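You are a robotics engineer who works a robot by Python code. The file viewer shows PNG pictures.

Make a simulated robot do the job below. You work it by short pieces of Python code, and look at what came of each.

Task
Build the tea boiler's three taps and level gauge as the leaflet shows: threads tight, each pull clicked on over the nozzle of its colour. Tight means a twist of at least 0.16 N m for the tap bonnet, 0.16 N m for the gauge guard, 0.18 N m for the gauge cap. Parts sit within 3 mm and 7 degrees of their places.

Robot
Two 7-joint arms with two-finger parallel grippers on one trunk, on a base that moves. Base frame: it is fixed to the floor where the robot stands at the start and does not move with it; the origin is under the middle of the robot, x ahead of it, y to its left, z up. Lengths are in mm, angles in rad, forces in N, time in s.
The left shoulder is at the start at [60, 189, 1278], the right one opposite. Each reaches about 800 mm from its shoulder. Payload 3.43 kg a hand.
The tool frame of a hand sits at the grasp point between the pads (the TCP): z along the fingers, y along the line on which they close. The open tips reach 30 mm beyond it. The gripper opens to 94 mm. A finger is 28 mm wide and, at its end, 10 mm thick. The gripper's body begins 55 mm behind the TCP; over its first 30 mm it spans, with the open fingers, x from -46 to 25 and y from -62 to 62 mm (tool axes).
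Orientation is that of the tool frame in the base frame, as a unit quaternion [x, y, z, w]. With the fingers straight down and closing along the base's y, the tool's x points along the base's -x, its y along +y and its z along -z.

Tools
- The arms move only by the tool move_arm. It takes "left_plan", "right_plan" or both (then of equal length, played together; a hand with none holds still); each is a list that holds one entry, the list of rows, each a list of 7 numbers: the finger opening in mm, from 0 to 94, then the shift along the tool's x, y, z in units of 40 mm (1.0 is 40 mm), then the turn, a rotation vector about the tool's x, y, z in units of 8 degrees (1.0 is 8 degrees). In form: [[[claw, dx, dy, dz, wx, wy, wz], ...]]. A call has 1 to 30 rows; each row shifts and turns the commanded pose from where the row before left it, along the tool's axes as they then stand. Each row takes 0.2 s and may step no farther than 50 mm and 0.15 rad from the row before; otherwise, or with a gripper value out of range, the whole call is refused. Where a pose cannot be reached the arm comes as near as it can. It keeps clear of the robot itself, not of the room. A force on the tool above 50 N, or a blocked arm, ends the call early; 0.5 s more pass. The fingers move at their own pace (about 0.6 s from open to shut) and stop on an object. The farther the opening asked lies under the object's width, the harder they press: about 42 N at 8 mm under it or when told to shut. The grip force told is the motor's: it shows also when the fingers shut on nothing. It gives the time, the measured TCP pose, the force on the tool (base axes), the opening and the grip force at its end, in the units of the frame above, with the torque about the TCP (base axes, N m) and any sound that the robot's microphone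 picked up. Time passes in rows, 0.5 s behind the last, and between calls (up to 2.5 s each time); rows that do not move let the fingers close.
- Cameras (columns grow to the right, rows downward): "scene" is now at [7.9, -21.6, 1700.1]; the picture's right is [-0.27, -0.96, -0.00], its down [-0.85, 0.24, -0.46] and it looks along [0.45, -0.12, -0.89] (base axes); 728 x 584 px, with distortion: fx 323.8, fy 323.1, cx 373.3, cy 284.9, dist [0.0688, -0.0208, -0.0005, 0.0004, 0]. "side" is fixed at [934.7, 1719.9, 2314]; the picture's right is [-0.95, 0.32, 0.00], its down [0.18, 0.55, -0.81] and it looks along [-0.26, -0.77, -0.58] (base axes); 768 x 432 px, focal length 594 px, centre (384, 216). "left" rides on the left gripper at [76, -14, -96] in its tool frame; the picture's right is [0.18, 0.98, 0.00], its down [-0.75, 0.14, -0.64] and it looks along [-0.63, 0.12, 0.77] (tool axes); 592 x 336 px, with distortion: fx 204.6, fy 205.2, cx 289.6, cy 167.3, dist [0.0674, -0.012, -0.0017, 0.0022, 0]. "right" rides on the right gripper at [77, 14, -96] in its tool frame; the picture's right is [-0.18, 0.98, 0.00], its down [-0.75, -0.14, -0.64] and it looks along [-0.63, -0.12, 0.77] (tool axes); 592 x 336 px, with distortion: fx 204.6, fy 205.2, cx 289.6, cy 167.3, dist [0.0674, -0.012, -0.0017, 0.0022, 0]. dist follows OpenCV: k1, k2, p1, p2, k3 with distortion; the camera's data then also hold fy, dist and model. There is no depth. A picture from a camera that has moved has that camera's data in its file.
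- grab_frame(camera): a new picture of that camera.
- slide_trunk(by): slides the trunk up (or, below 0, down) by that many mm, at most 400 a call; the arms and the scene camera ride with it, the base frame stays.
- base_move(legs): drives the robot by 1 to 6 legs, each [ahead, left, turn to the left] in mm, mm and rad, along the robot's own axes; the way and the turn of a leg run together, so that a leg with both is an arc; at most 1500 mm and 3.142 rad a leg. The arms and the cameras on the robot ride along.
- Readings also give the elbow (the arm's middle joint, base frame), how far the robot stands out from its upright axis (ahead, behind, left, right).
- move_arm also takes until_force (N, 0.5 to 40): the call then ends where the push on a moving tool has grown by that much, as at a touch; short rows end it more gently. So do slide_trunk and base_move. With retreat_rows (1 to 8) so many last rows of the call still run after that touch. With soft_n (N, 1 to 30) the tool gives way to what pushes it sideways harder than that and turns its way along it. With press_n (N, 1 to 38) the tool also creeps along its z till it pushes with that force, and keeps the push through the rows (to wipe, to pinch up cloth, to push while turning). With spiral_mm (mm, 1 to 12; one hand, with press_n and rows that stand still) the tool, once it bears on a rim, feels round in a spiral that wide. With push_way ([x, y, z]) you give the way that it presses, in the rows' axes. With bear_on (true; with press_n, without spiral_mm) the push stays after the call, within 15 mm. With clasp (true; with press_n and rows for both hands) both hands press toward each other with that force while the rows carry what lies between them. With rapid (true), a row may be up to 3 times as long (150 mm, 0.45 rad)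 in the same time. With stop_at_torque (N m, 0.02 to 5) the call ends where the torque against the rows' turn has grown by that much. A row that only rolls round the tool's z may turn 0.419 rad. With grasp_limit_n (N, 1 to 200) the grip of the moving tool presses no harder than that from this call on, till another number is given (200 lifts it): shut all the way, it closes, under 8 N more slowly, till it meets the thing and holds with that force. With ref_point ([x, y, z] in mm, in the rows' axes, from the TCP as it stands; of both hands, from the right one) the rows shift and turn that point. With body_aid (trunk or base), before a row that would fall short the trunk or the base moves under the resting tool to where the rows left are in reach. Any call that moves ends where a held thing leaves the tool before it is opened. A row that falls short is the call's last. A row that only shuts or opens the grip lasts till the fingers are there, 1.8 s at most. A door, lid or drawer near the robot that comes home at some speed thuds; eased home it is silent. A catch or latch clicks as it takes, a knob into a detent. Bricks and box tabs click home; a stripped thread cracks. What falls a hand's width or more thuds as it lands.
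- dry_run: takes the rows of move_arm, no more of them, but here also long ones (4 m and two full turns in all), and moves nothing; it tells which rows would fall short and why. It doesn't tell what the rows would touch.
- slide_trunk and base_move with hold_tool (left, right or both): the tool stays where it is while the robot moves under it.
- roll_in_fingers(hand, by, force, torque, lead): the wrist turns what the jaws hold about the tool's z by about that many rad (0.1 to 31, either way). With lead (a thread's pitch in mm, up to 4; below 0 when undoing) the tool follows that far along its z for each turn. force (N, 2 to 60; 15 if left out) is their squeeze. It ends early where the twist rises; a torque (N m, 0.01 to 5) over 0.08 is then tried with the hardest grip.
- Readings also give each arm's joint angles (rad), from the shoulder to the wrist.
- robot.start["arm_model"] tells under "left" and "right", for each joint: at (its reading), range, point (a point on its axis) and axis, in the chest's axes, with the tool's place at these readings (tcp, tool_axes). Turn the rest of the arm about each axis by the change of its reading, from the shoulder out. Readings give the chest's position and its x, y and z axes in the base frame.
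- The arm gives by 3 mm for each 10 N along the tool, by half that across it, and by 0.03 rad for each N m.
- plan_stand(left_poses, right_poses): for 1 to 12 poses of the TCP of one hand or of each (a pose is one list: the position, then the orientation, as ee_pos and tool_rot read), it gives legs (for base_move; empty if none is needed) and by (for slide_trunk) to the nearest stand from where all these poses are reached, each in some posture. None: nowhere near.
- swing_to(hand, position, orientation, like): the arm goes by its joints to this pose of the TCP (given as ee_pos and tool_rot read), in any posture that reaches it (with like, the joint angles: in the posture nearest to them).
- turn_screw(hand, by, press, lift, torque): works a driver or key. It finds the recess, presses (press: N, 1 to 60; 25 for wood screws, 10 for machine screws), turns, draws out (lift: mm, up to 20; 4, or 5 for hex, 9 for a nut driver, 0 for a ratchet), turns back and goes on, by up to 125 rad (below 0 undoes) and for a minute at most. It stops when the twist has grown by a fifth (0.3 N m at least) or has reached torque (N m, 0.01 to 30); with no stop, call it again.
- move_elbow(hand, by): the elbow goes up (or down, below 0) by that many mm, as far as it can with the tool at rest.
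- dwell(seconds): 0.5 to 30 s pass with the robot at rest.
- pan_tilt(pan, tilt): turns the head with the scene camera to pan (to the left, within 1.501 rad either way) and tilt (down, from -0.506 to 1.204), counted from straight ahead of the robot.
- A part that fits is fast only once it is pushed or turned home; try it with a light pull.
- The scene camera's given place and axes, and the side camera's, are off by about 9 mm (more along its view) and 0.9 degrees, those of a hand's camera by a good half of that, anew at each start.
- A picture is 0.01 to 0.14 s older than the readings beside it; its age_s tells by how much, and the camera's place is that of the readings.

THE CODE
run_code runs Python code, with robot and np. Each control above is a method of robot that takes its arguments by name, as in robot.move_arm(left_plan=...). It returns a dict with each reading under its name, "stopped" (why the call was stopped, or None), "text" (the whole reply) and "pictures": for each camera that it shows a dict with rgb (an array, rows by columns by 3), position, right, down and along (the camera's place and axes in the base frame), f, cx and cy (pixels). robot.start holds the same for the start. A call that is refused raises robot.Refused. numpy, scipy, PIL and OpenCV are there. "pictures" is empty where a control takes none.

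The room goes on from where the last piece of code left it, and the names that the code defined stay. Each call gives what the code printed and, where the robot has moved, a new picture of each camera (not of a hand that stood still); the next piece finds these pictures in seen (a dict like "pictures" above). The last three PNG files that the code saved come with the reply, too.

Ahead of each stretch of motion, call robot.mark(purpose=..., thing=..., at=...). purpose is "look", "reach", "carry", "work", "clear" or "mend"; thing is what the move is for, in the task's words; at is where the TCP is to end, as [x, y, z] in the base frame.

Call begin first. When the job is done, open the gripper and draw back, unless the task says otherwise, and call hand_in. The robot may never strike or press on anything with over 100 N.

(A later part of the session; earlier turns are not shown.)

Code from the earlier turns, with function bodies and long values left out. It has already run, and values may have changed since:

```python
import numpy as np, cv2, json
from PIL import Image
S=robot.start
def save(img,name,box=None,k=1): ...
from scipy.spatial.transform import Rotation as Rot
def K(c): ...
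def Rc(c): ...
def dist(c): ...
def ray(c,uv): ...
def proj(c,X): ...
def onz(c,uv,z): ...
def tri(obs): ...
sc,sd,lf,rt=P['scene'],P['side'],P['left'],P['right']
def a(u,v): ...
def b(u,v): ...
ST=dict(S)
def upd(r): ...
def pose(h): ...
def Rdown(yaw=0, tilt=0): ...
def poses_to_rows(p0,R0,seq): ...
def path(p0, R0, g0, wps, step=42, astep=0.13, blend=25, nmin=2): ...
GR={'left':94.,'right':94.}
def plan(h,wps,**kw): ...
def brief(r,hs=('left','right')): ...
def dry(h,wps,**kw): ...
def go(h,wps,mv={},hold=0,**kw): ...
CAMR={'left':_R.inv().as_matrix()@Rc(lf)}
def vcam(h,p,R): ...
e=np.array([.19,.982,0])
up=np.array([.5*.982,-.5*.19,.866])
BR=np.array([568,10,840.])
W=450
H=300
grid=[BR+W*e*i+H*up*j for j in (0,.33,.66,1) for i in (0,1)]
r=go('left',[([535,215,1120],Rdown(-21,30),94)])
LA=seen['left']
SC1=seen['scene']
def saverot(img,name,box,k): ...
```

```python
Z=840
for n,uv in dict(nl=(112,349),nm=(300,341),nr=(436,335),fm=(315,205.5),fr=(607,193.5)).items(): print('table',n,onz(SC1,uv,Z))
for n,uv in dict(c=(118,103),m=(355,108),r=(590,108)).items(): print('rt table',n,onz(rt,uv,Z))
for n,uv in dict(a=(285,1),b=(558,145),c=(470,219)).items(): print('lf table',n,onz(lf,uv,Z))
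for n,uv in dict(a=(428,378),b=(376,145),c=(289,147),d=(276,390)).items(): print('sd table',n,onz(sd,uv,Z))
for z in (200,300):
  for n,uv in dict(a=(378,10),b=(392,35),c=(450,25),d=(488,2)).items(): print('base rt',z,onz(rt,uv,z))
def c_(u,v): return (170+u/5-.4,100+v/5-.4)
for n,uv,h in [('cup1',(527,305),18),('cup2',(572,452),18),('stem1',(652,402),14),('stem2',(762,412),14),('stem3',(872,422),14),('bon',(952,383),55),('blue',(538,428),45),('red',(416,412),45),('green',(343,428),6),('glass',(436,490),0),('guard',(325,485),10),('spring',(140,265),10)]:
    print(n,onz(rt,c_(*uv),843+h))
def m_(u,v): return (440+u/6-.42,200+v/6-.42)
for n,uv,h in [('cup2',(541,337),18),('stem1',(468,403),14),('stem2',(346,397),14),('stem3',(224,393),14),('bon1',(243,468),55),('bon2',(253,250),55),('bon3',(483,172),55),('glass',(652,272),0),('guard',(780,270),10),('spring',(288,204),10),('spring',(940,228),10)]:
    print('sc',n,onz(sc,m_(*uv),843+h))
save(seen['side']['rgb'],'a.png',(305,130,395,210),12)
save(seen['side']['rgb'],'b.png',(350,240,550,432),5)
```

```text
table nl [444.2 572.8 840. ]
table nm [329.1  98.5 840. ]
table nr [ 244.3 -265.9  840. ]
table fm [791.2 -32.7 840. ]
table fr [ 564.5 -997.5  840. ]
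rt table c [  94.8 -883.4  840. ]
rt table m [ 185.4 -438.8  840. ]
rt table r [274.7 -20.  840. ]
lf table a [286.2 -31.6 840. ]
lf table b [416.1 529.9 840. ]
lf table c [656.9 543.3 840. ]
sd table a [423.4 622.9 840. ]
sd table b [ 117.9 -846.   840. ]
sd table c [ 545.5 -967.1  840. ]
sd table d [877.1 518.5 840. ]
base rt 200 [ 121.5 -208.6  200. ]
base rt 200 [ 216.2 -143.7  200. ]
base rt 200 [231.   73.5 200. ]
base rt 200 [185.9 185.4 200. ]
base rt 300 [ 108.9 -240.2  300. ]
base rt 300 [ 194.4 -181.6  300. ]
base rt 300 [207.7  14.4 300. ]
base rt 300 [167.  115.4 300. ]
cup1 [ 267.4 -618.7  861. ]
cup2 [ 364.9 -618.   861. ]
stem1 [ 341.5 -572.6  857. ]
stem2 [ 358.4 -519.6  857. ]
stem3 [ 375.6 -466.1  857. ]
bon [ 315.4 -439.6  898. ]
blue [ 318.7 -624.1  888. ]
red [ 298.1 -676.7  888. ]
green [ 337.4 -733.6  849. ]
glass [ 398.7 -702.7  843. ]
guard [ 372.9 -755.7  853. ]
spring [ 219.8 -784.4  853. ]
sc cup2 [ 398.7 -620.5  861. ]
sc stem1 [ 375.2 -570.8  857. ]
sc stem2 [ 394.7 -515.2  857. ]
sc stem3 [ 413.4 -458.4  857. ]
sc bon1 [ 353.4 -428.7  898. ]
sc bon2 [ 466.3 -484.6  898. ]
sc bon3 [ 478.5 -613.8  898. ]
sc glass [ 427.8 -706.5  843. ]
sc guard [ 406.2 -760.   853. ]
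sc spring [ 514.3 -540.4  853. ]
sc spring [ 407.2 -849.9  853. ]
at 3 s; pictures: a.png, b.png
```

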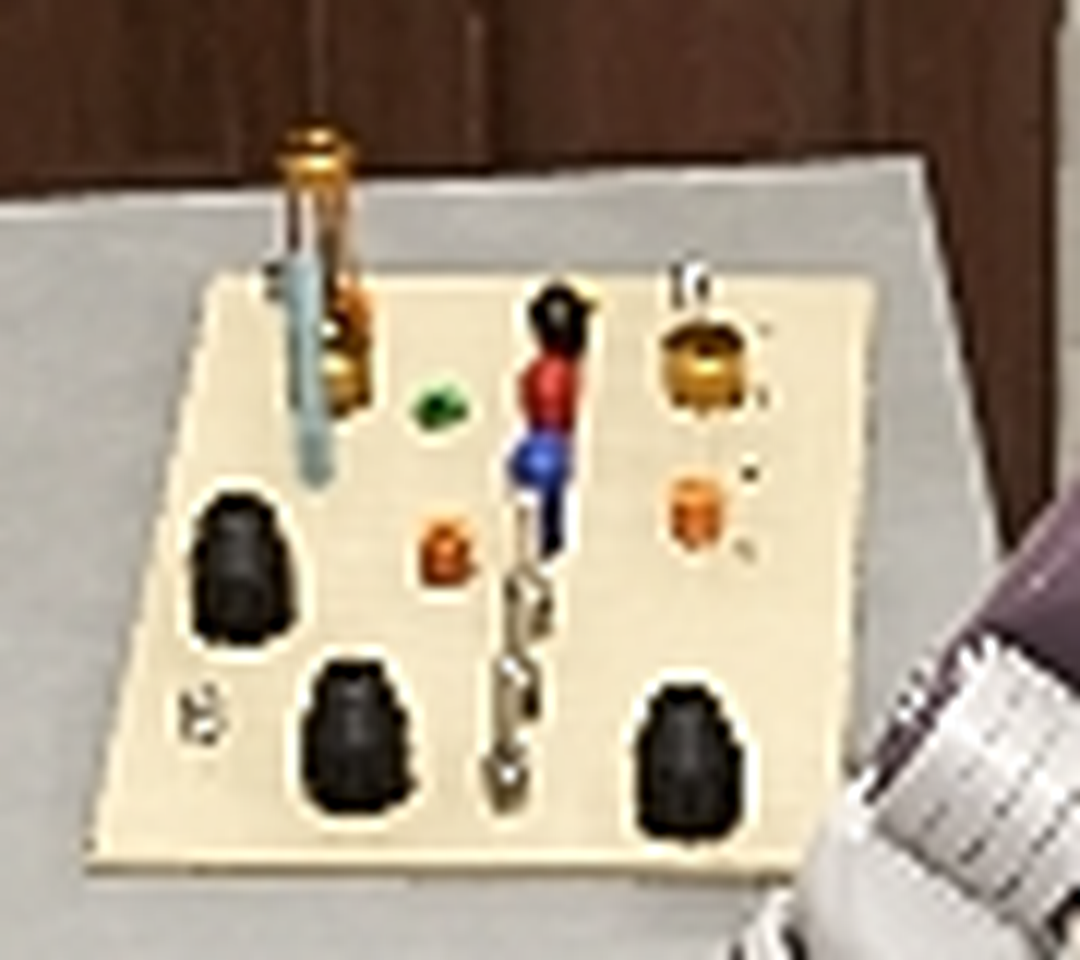

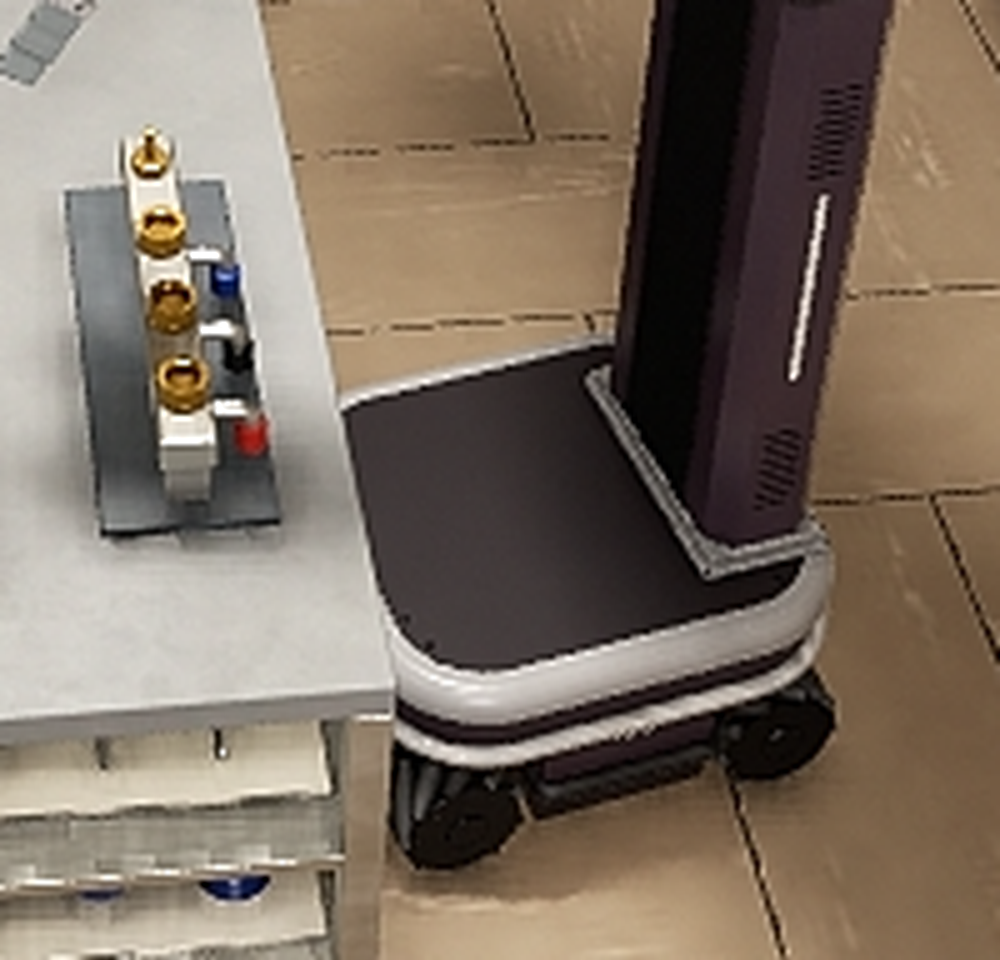

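```python
TH=np.radians(-12.8); U=np.array([np.cos(TH),np.sin(TH),0]); SS=np.array([-np.sin(TH),np.cos(TH),0])
def us(u,s,z=0): return U*u+SS*s+np.array([0,0,z])
def tous(p): p=np.array(p,float); return np.array([p@U,p@SS,p[2]]) if p.ndim==1 else np.c_[p@U,p@SS,p[:,2]]
def drive(u,s,th=TH,**kw):
    x,y,h=ST['robot x, y, heading']; d=us(u,s)[:2]-[x,y]; c,s_=np.cos(h),np.sin(h); d=np.array([c*d[0]+s_*d[1],-s_*d[0]+c*d[1]]); t=th-h
    if abs(t)>1e-4:
        V=np.array([[np.sin(t)/t,-(1-np.cos(t))/t],[(1-np.cos(t))/t,np.sin(t)/t]]); d=np.linalg.solve(V,d)
    r=upd(robot.base_move(legs=[[float(d[0]),float(d[1]),float(t)]],**kw)); brief(r)
    x,y,h=ST['robot x, y, heading']; print('base',tous([x,y,0]),np.degrees(h)); return r
PICS={}
def snap(cam,name):
    r=robot.grab_frame(camera=cam); c=r['pictures'][cam]; c=dict(c); c['cam']=cam
    if cam in('left','right'):
        c['tcp']=np.array(r.get(cam+'_ee_pos',ST[cam+'_ee_pos']),float); c['q']=np.array(r.get(cam+'_tool_rot',ST[cam+'_tool_rot']),float); c['grip']=r.get(cam+'_grip_width',ST[cam+'_grip_width'])
    PICS[name]=c; return c
for n,c,h in (('L0',lf,'left'),('R0',rt,'right')):
    c=dict(c); c.update(cam=h,tcp=np.array(S[h+'_ee_pos']),q=np.array(S[h+'_tool_rot'])); PICS[n]=c
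snap('left','L1')
robot.mark(purpose='reach',thing='seat cups on the mat',at=us(545,-200,1120).round().tolist())
r=drive(0,-420)
print(r['text'])
```

```text
t 6.2 stopped None
  left [483.7, -316.0, 1120.9] yaw -33.5 z [0.414, -0.278, -0.866] F [0.0, 0.2, -0.4] M [0.02, 0.02, 0.02] grip 94.1 0.2
  right [-137.8, -958.5, 1130.7] yaw -12.5 z [-0.004, 0.004, -1.0] F [-0.6, 0.0, -0.4] M [-0.01, -0.01, 0.03] grip 93.9 0.1
base [   6.1 -421.     0. ] -12.776958831417359
t: 6.2
left_ee_pos: [483.7, -316.0, 1120.9]
left_tool_rot: [0.279, 0.925, -0.076, 0.247]
left_wrist_force: [0.0, 0.2, -0.4]
left_moment: [0.02, 0.02, 0.02]
left_grip_width: 94.1
left_gripper_force: 0.2
left_joint angles: [0.168, 0.225, 0.784, 1.456, 0.89, 0.337, -1.337]
left_elbow: [200.6, -245.4, 1490.5]
right_ee_pos: [-137.8, -958.5, 1130.7]
right_tool_rot: [0.109, 0.994, 0.002, -0.002]
right_wrist_force: [-0.6, 0.0, -0.4]
right_moment: [-0.01, -0.01, 0.03]
right_grip_width: 93.9
right_gripper_force: 0.1
right_joint angles: [1.55, 0.283, 0.38, 1.845, 0.0, 0.637, -1.55]
right_elbow: [-100.2, -769.3, 1534.1]
trunk travel left (down, up): [-850.0, 140.0]
robot x, y, heading: [-87.3, -411.9, -0.223]
stands out: [581.0, 230.0, 307.0, 609.0]
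chest position: [-85.2, -410.8, 1278.2]
chest axes: [[0.9763, -0.2166, -0.0006], [0.2166, 0.9763, 0.0011], [0.0003, -0.0012, 1.0]]
head pan, tilt: [-0.274, 1.087]
at 6 s; pictures: scene, right, left, side
```

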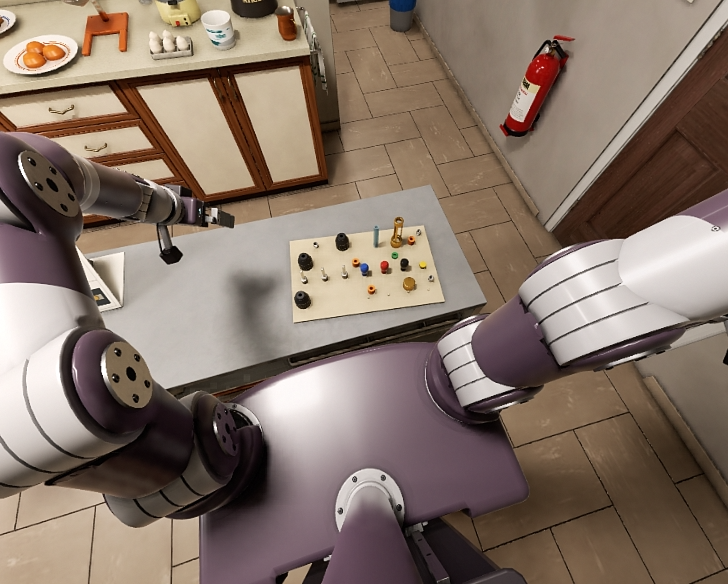

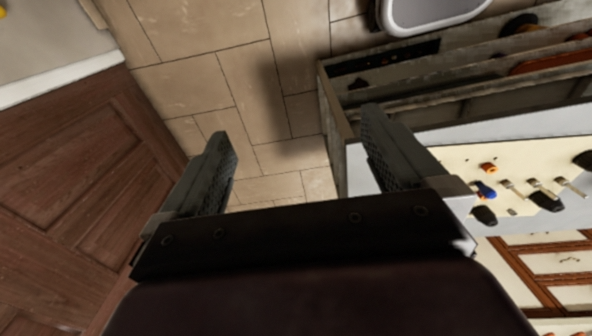

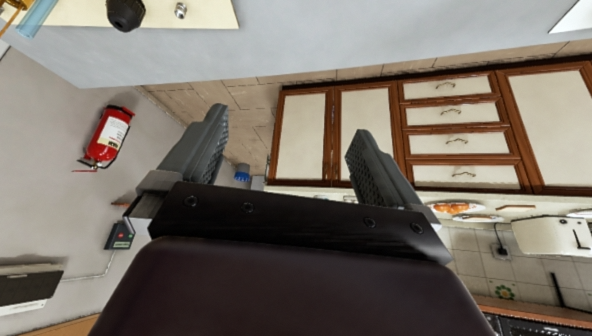

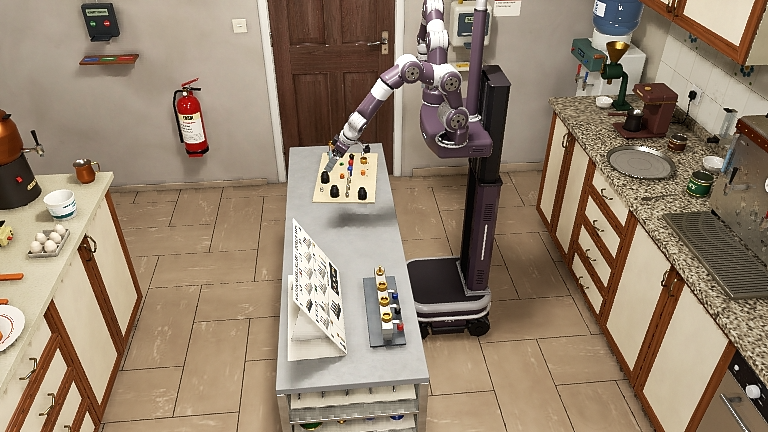

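```python
SC2=snap('scene','S2'); snap('left','L2'); snap('right','R2')
def grid(img,name,box,k,step=10,marks=None):
    from PIL import ImageDraw
    im=Image.fromarray(img).crop(box); im=im.resize((int(im.width*k),int(im.height*k)),Image.BICUBIC); d=ImageDraw.Draw(im)
    for x in range((box[0]//step+1)*step,box[2],step):
        X=(x+.5-box[0])*k; d.line([(X,0),(X,8)],fill=(255,0,255)); d.text((X+2,8),str(x),fill=(255,0,255))
    for y in range((box[1]//step+1)*step,box[3],step):
        Y=(y+.5-box[1])*k; d.line([(0,Y),(8,Y)],fill=(255,0,255)); d.text((10,Y-5),str(y),fill=(255,0,255))
    if marks is not None:
        for m in marks:
            m=np.atleast_2d(m)
            for x,y in m:
                X=(x+.5-box[0])*k;Y=(y+.5-box[1])*k; d.ellipse([X-1.2,Y-1.2,X+1.2,Y+1.2],fill=(0,255,255))
    if name: im.save(name)
    return im
grid(SC2['rgb'],'a.png',(280,205,450,330),8)
```

```text
at 6 s; pictures: a.png
```

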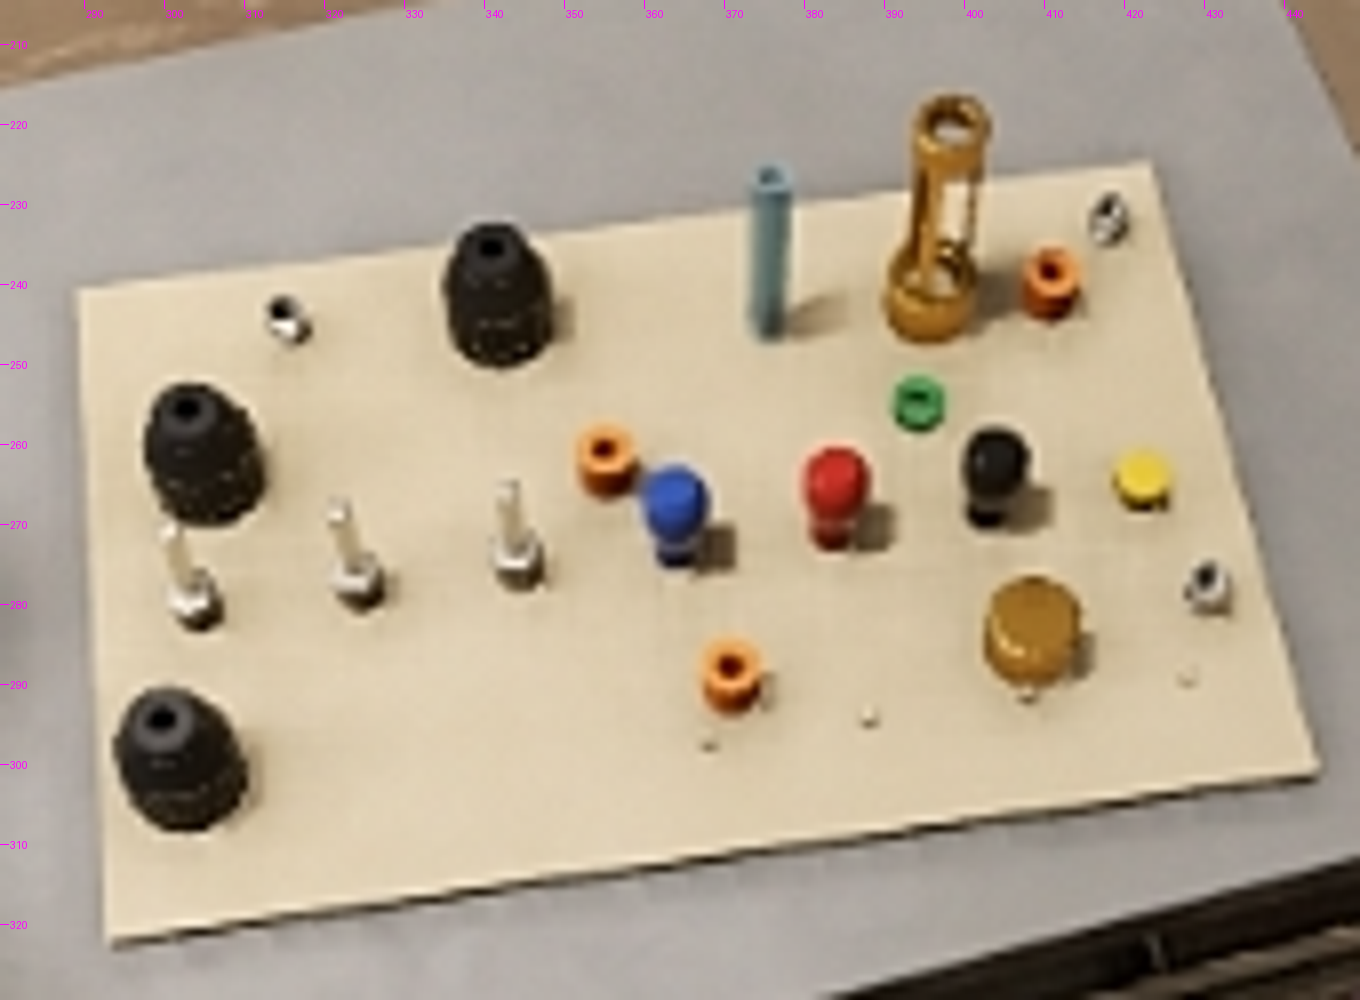

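```python
def RT(yaw=0,tilt=0): return Rdown(np.degrees(TH)+yaw,tilt)
def pathn(p0,R0,g0,wps,n=None,step=42,astep=0.13,blend=25):
    seq=path(p0,R0,g0,wps,step=step,astep=astep,blend=blend)
    if n is None or len(seq)>=n: return seq
    k=1.0
    while len(seq)<n:
        k*=.985; seq=path(p0,R0,g0,wps,step=step*k,astep=astep*k,blend=blend)
        if k<.02: break
    return seq
def plan2(L,Rr,**kw):
    out={};n=0
    for h,w in (('left',L),('right',Rr)):
        p,R=pose(h); n=max(n,len(path(p,R,GR[h],w,**kw)))
    for h,w in (('left',L),('right',Rr)):
        p,R=pose(h); out[h]=poses_to_rows(p,R,pathn(p,R,GR[h],w,n,**kw))
    n=max(len(v) for v in out.values())
    for h in out: out[h]+= [[out[h][-1][0],0,0,0,0,0,0]]*(n-len(out[h]))
    return out
def dry2(L,Rr,**kw):
    o=plan2(L,Rr,**kw); r=robot.dry_run(left_plan=[o['left']],right_plan=[o['right']]); print(len(o['left']),r['text']); return r
def go2(L,Rr,mv={},**kw):
    o=plan2(L,Rr,**kw); r=upd(robot.move_arm(left_plan=[o['left']],right_plan=[o['right']],**mv))
    for h in o: GR[h]=o[h][-1][0]
    brief(r); return r
def brief(r,hs=('left','right')):
    print('t',r.get('t'),'stopped',r.get('stopped'),[(k,v) for k,v in r.items() if 'sound' in k or 'heard' in k])
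    for h in hs:
        if h+'_ee_pos' in r:
            R=Rot.from_quat(r[h+'_tool_rot']);z=R.apply([0,0,1]);x=R.apply([-1,0,0])
            print(' ',h,'us',tous(r[h+'_ee_pos']),'yaw %.1f'%(np.degrees(np.arctan2(x[1],x[0])-TH)),'z',np.round(tous(z),3).tolist(),'F',tous(r[h+'_wrist_force']),'M',np.round(tous(r[h+'_moment']),2).tolist(),'grip',r[h+'_grip_width'],r[h+'_gripper_force'])
    known=('t','stopped','text','pictures','trunk travel left (down, up)','robot x, y, heading','stands out','chest position','chest axes','head pan, tilt')
    ex={k:v for k,v in r.items() if k not in known and not any(k==h+s for h in('left','right') for s in('_ee_pos','_tool_rot','_wrist_force','_moment','_grip_width','_gripper_force','_joint angles','_elbow'))}
    if ex: print('  ',ex)
L=[(us(390,-330,1040),RT(),94)]; Rr=[(us(400,-680,1050),RT(),94)]
d=dry2(L,Rr)
if 'every row' in d['text']:
    robot.mark(purpose='reach',thing='seat cups',at=Rr[0][0].round().tolist())
    r=go2(L,Rr); snap('left','L3'); snap('right','R3')
    grid(PICS['R3']['rgb'],'a.png',(140,0,500,200),4,20); grid(PICS['L3']['rgb'],'b.png',(0,0,360,200),4,20)
```

```text
12 every row is in reach
t 9.7 stopped None []
  left us [ 391.7 -328.7 1038. ] yaw -0.2 z [0.0, 0.0, -1.0] F [0.2 0.  0.3] M [0.01, -0.01, -0.02] grip 94.1 0.0
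  right us [ 399.9 -680.7 1050.7] yaw -0.2 z [0.0, -0.002, -1.0] F [ 0.5 -0.9  0.5] M [0.01, 0.03, -0.01] grip 93.9 0.0
   {"left joints allow a turn about the tool's z of": [3.316, -2.618], "right joints allow a turn about the tool's z of": [3.142, -2.793]}
at 10 s; pictures: scene, right, left, side, a.png, b.png
```

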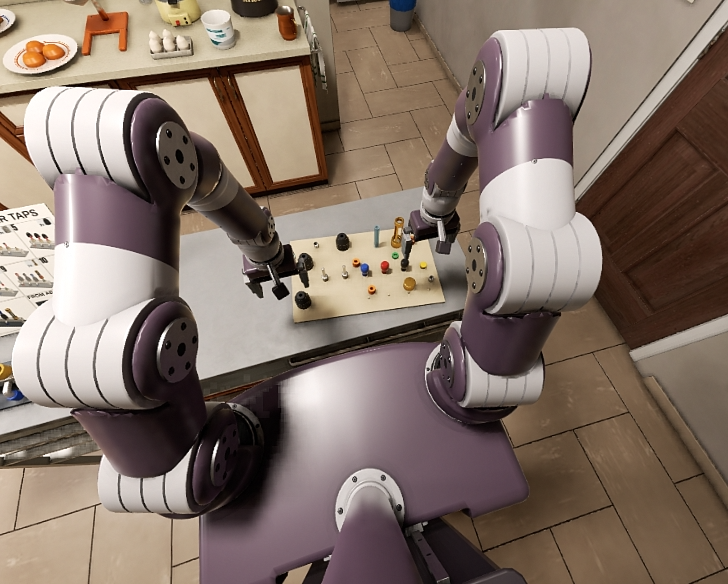

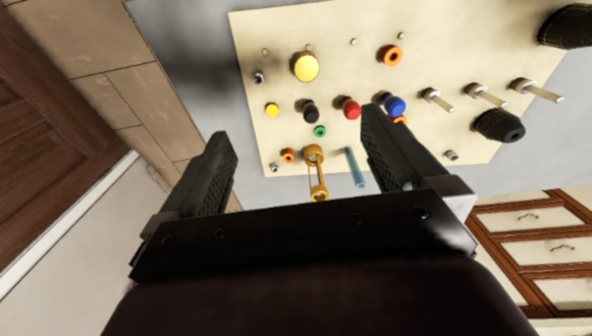

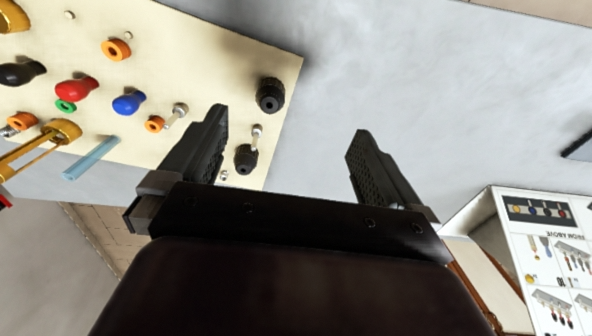

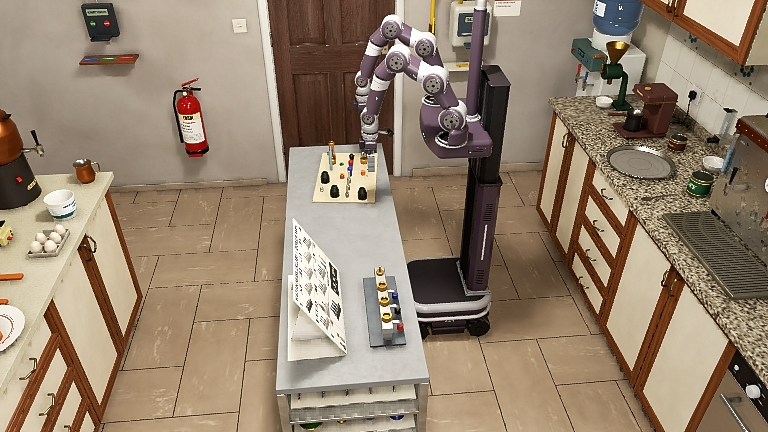

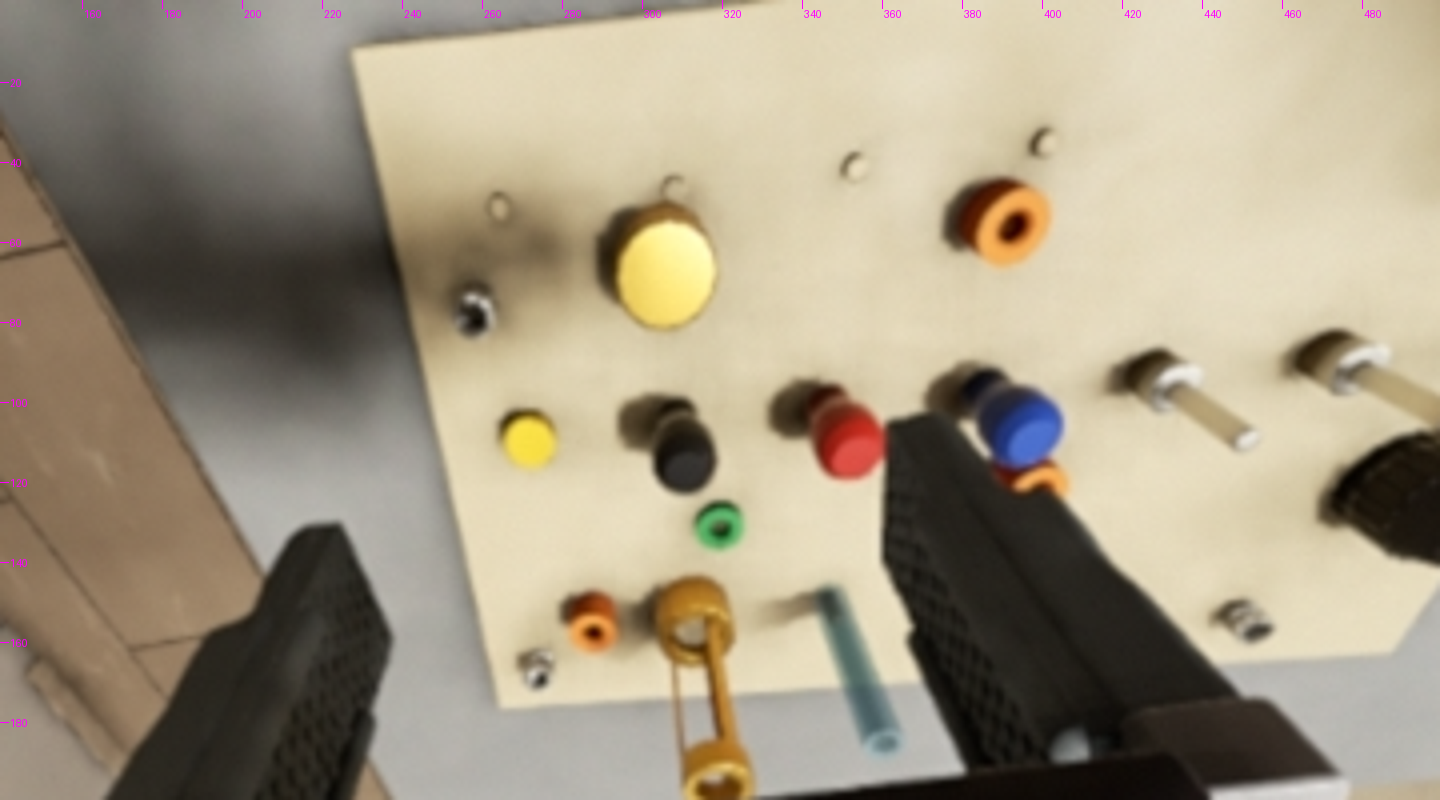

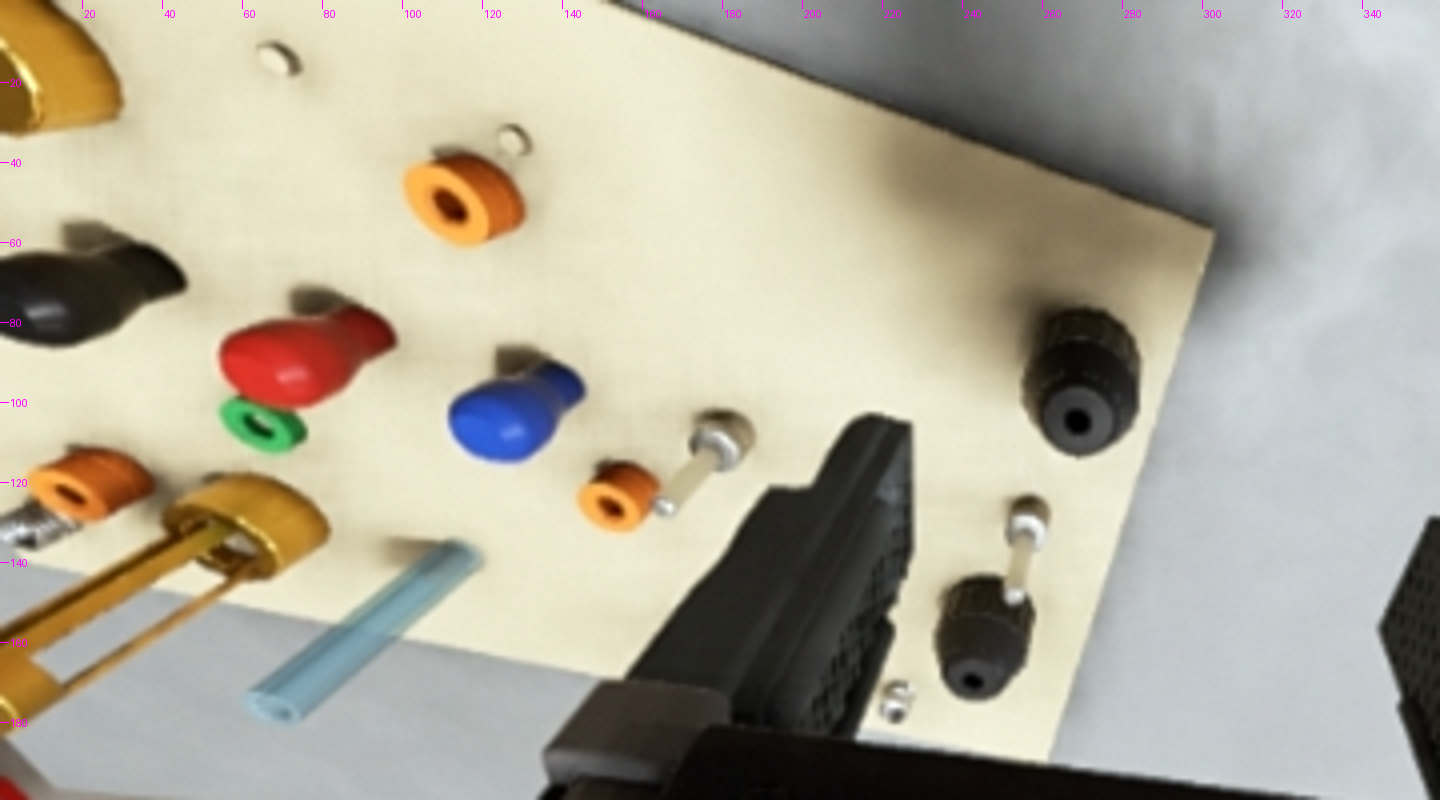

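```python
def px(box,k): return lambda u,v:(box[0]+u/k-.5,box[1]+v/k-.5)
r3=px((140,0),4); l3=px((0,0),4); s2=px((280,205),8)
OBS={}
def ob(n,pic,uv): OBS.setdefault(n,{})[pic]=np.array(uv,float)
for n,uv in dict(cup1=(1012,226),cup3=(594,632),green=(720,527),stem1=(1244,437),glass=(883,742),peg1=(1045,144),peg2=(855,167),yellow=(529,441),cap=(666,274),matNR=(352,48),matFR=(498,709),matFL=(1391,652),spr2=(540,677),spr3=(473,318),spr1=(1259,627)).items(): ob(n,'R3',r3(*uv))
for n,uv in dict(cup1=(449,203),cup2=(611,503),cup3=(71,492),green=(259,425),stem1=(664,508),stem3=(1014,595),glass=(273,706),peg1=(511,140),peg2=(274,58),bon1=(1078,421),bon2=(973,681),matNL=(1216,232),spr1=(893,712)).items(): ob(n,'L3',l3(*uv))
for n,uv in dict(cup1=(730,666),cup2=(603,448),cup3=(1050,270),green=(918,400),stem1=(511,490),stem2=(339,508),stem3=(174,533),glass=(770,177),bon1=(162,719),bon2=(186,408),bon3=(491,248),matNL=(110,942),matNR=(1320,769),matFR=(1150,162),matFL=(77,290),yellow=(1143,478),cap=(1034,618),spr1=(283,305),spr2=(1110,204),spr3=(1206,574)).items(): ob(n,'S2',s2(*uv))
for n,o in OBS.items():
    hs=[(PICS[p],uv) for p,uv in o.items() if p!='S2']
    if len(hs)>1: X,e_=tri(hs); print(n,tous(X),np.round(e_,1), 'scene res',(proj(SC2,X)[0]-o['S2']) if 'S2' in o else '')
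for h,n in(('left','L3'),('right','R3')):
    c=PICS[n];R=Rot.from_quat(c['q']); print(h,R.inv().apply(c['position']-c['tcp']),np.round(R.inv().as_matrix()@Rc(c),4).T.tolist())
    pts=[c['tcp']+R.apply([x,sy*y,z]) for x in(-14,14) for sy in(-1,1) for y in(47,57) for z in (30,)]
    pts+=[c['tcp']+R.apply([x,sy*47,z]) for x in(-14,14) for sy in(-1,1) for z in (0,10,20,-10,-20)]
    grid(c['rgb'],'a.png' if h=='left' else 'b.png',(170,90,420,220),6,10,[proj(c,pts)])
```

```text
cup1 [ 413.5 -546.2  841.2] [0.7 0.7] scene res [2.  8.4]
cup3 [ 545.9 -711.9  844.6] [2.5 2.5] scene res [1.3 8.7]
green [ 512.3 -648.8  829.2] [1.6 1.6] scene res [1.6 8.3]
stem1 [ 481.5 -481.6  883.9] [0.2 0.2] scene res [1.5 9. ]
glass [ 562.5 -601.4  921.1] [1.7 1.7] scene res [1.6 9.4]
peg1 [ 396.4 -533.   824.4] [0.5 0.5] scene res 
peg2 [ 389.6 -592.6  824.2] [0.8 0.8] scene res 
spr1 [ 603.6 -420.   843.1] [0.3 0.3] scene res [ 3.1 10.4]
left [ 77.4 -13.8 -97.6] [[0.1848, 0.9828, -0.0011], [-0.7543, 0.1412, -0.6411], [-0.63, 0.1194, 0.7674]]
right [ 77.3  15.2 -97. ] [[-0.1846, 0.9828, 0.0004], [-0.7524, -0.1411, -0.6434], [-0.6323, -0.1191, 0.7655]]
at 10 s; pictures: a.png, b.png
```

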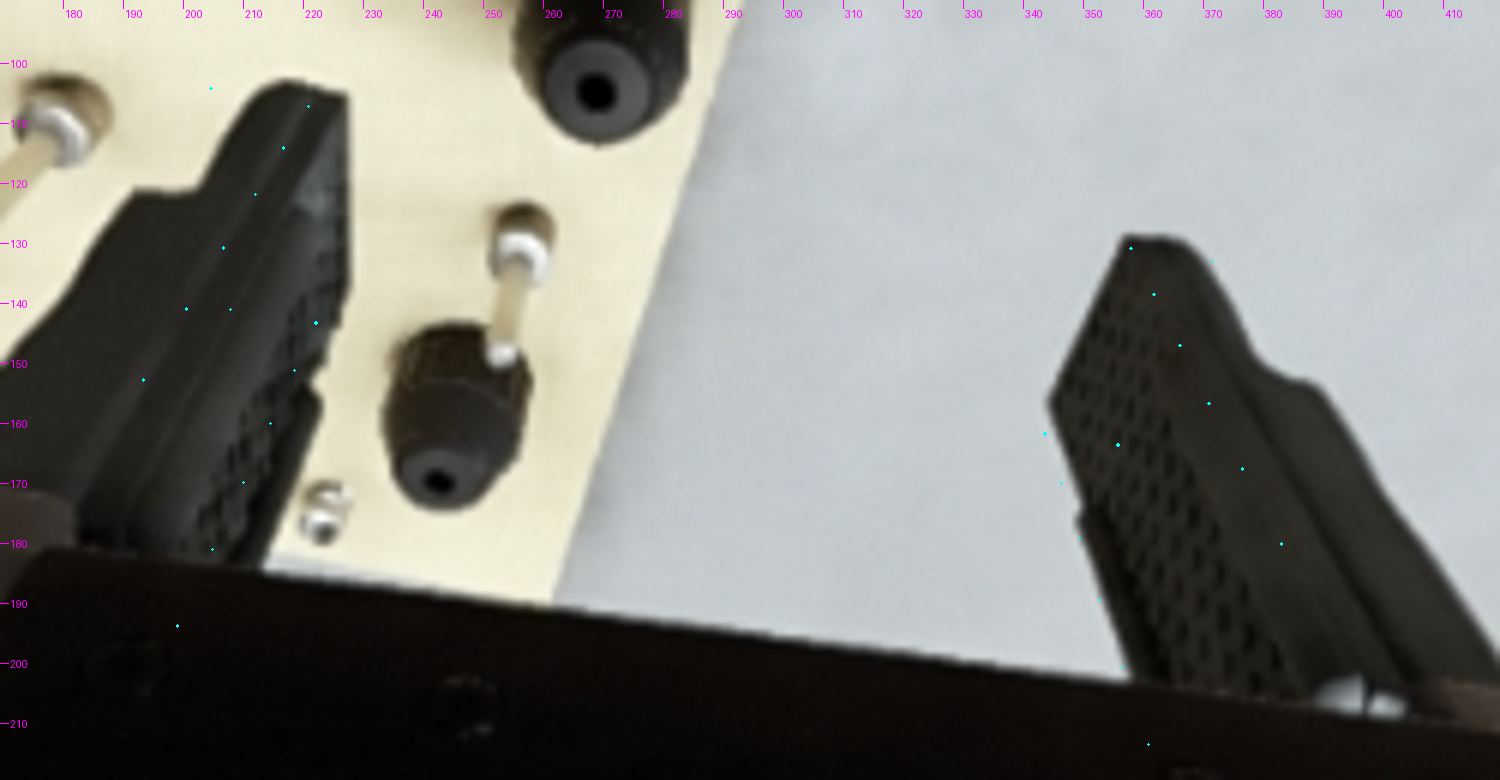

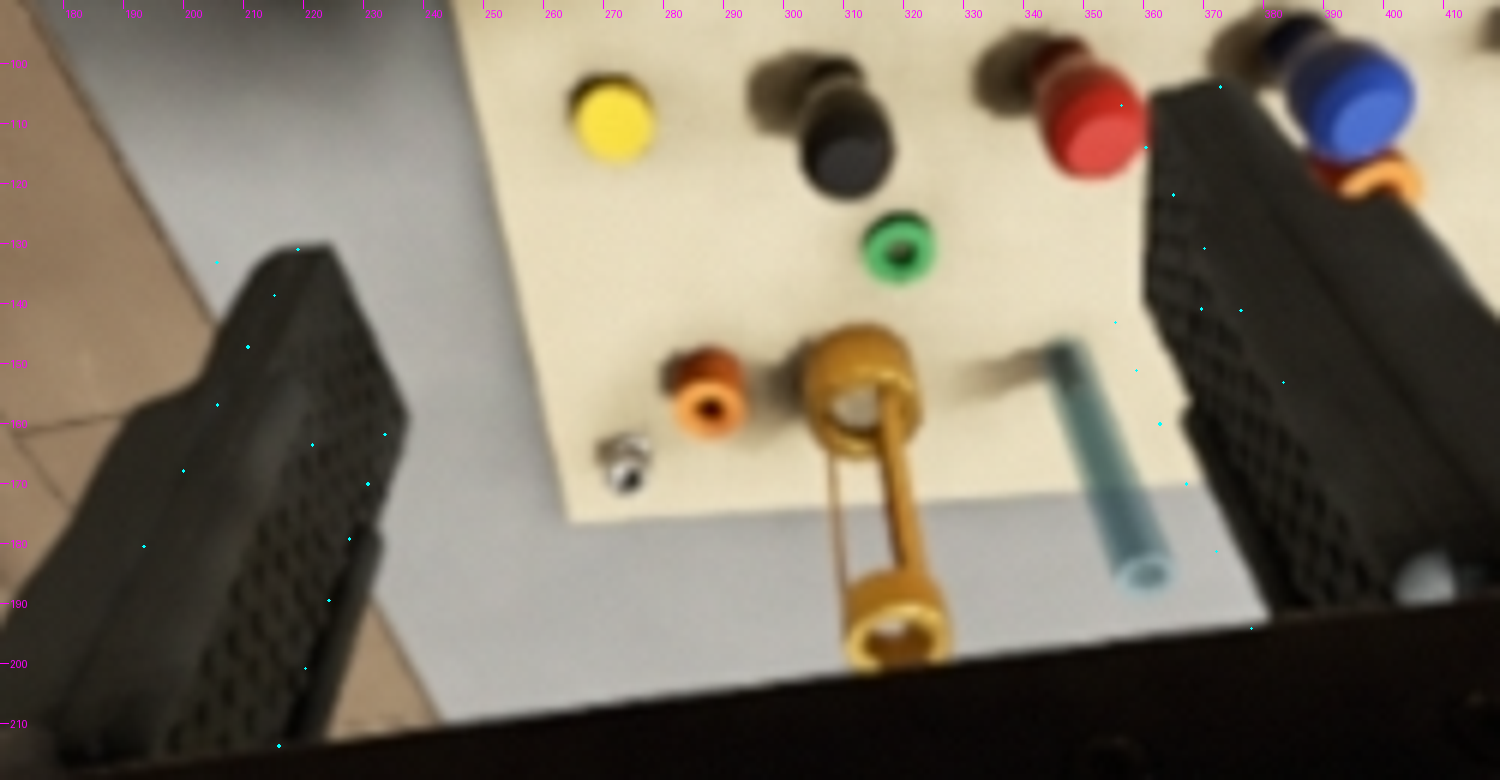

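```python
robot.mark(purpose='reach',thing='seat cup',at=us(505,-522,860).round().tolist())
r=go('right',[(us(470,-545,990),RT(),70)]); snap('right','R4')
for n,c in PICS.items():
    if 'tcp' in c:
        R=Rot.from_quat(c['q']); M=R.inv().as_matrix()@Rc(c); u_,_,v_=np.linalg.svd(M); M=u_@v_
        print(n,np.round(R.inv().apply(c['position']-c['tcp']),2).tolist(),np.round(Rot.from_matrix(M@CAMR[c['cam']].T).as_rotvec()*1000,1),c['tcp'],c['q'].tolist())
grid(PICS['R4']['rgb'],'a.png',(60,0,300,200),6,10); grid(PICS['R4']['rgb'],'b.png',(270,0,510,200),6,10)
```

```text
t 11.3 stopped None []
  right us [ 469.9 -543.1  991.3] yaw 0.1 z [0.0, -0.002, -1.0] F [-0.1 -0.   0.3] M [0.02, 0.0, -0.02] grip 70.0 0.1
   {"right joints allow a turn about the tool's z of": [2.793, -3.142]}
L0 [76.6, -14.7, -97.83] [-0.  0. -0.] [ 349.5  -13.2 1098.4] [0.0, 1.0, 0.001, 0.0]
R0 [75.78, 14.14, -96.12] [ 0. -0.  0.] [  67.7 -547.2 1130.9] [-0.001, 1.0, 0.001, 0.001]
L1 [77.82, -14.09, -98.48] [ 1.7 -0.5  1.9] [ 537.2  214.8 1119.7] [0.176, 0.95, -0.047, 0.254]
L2 [76.24, -14.5, -96.28] [-1.3 -0.2  2.5] [ 483.7 -316.  1120.9] [0.279, 0.925, -0.076, 0.247]
R2 [77.21, 14.44, -96.41] [-0.1 -5.2 -4.2] [-137.8 -958.5 1130.7] [0.109, 0.994, 0.002, -0.002]
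L3 [77.37, -13.82, -97.6] [-1.4  0.6 -0.6] [ 309.1 -407.3 1038. ] [0.113, 0.994, 0.0, 0.0]
R3 [77.32, 15.24, -97.05] [-0.1 -3.4 -2.7] [ 239.1 -752.4 1050.7] [0.113, 0.994, -0.001, 0.0]
R4 [78.45, 15.38, -97.65] [-2.  -3.3 -2.3] [ 337.9 -633.7  991.3] [0.111, 0.994, -0.001, 0.0]
at 11 s; pictures: scene, right, side, a.png, b.png
```

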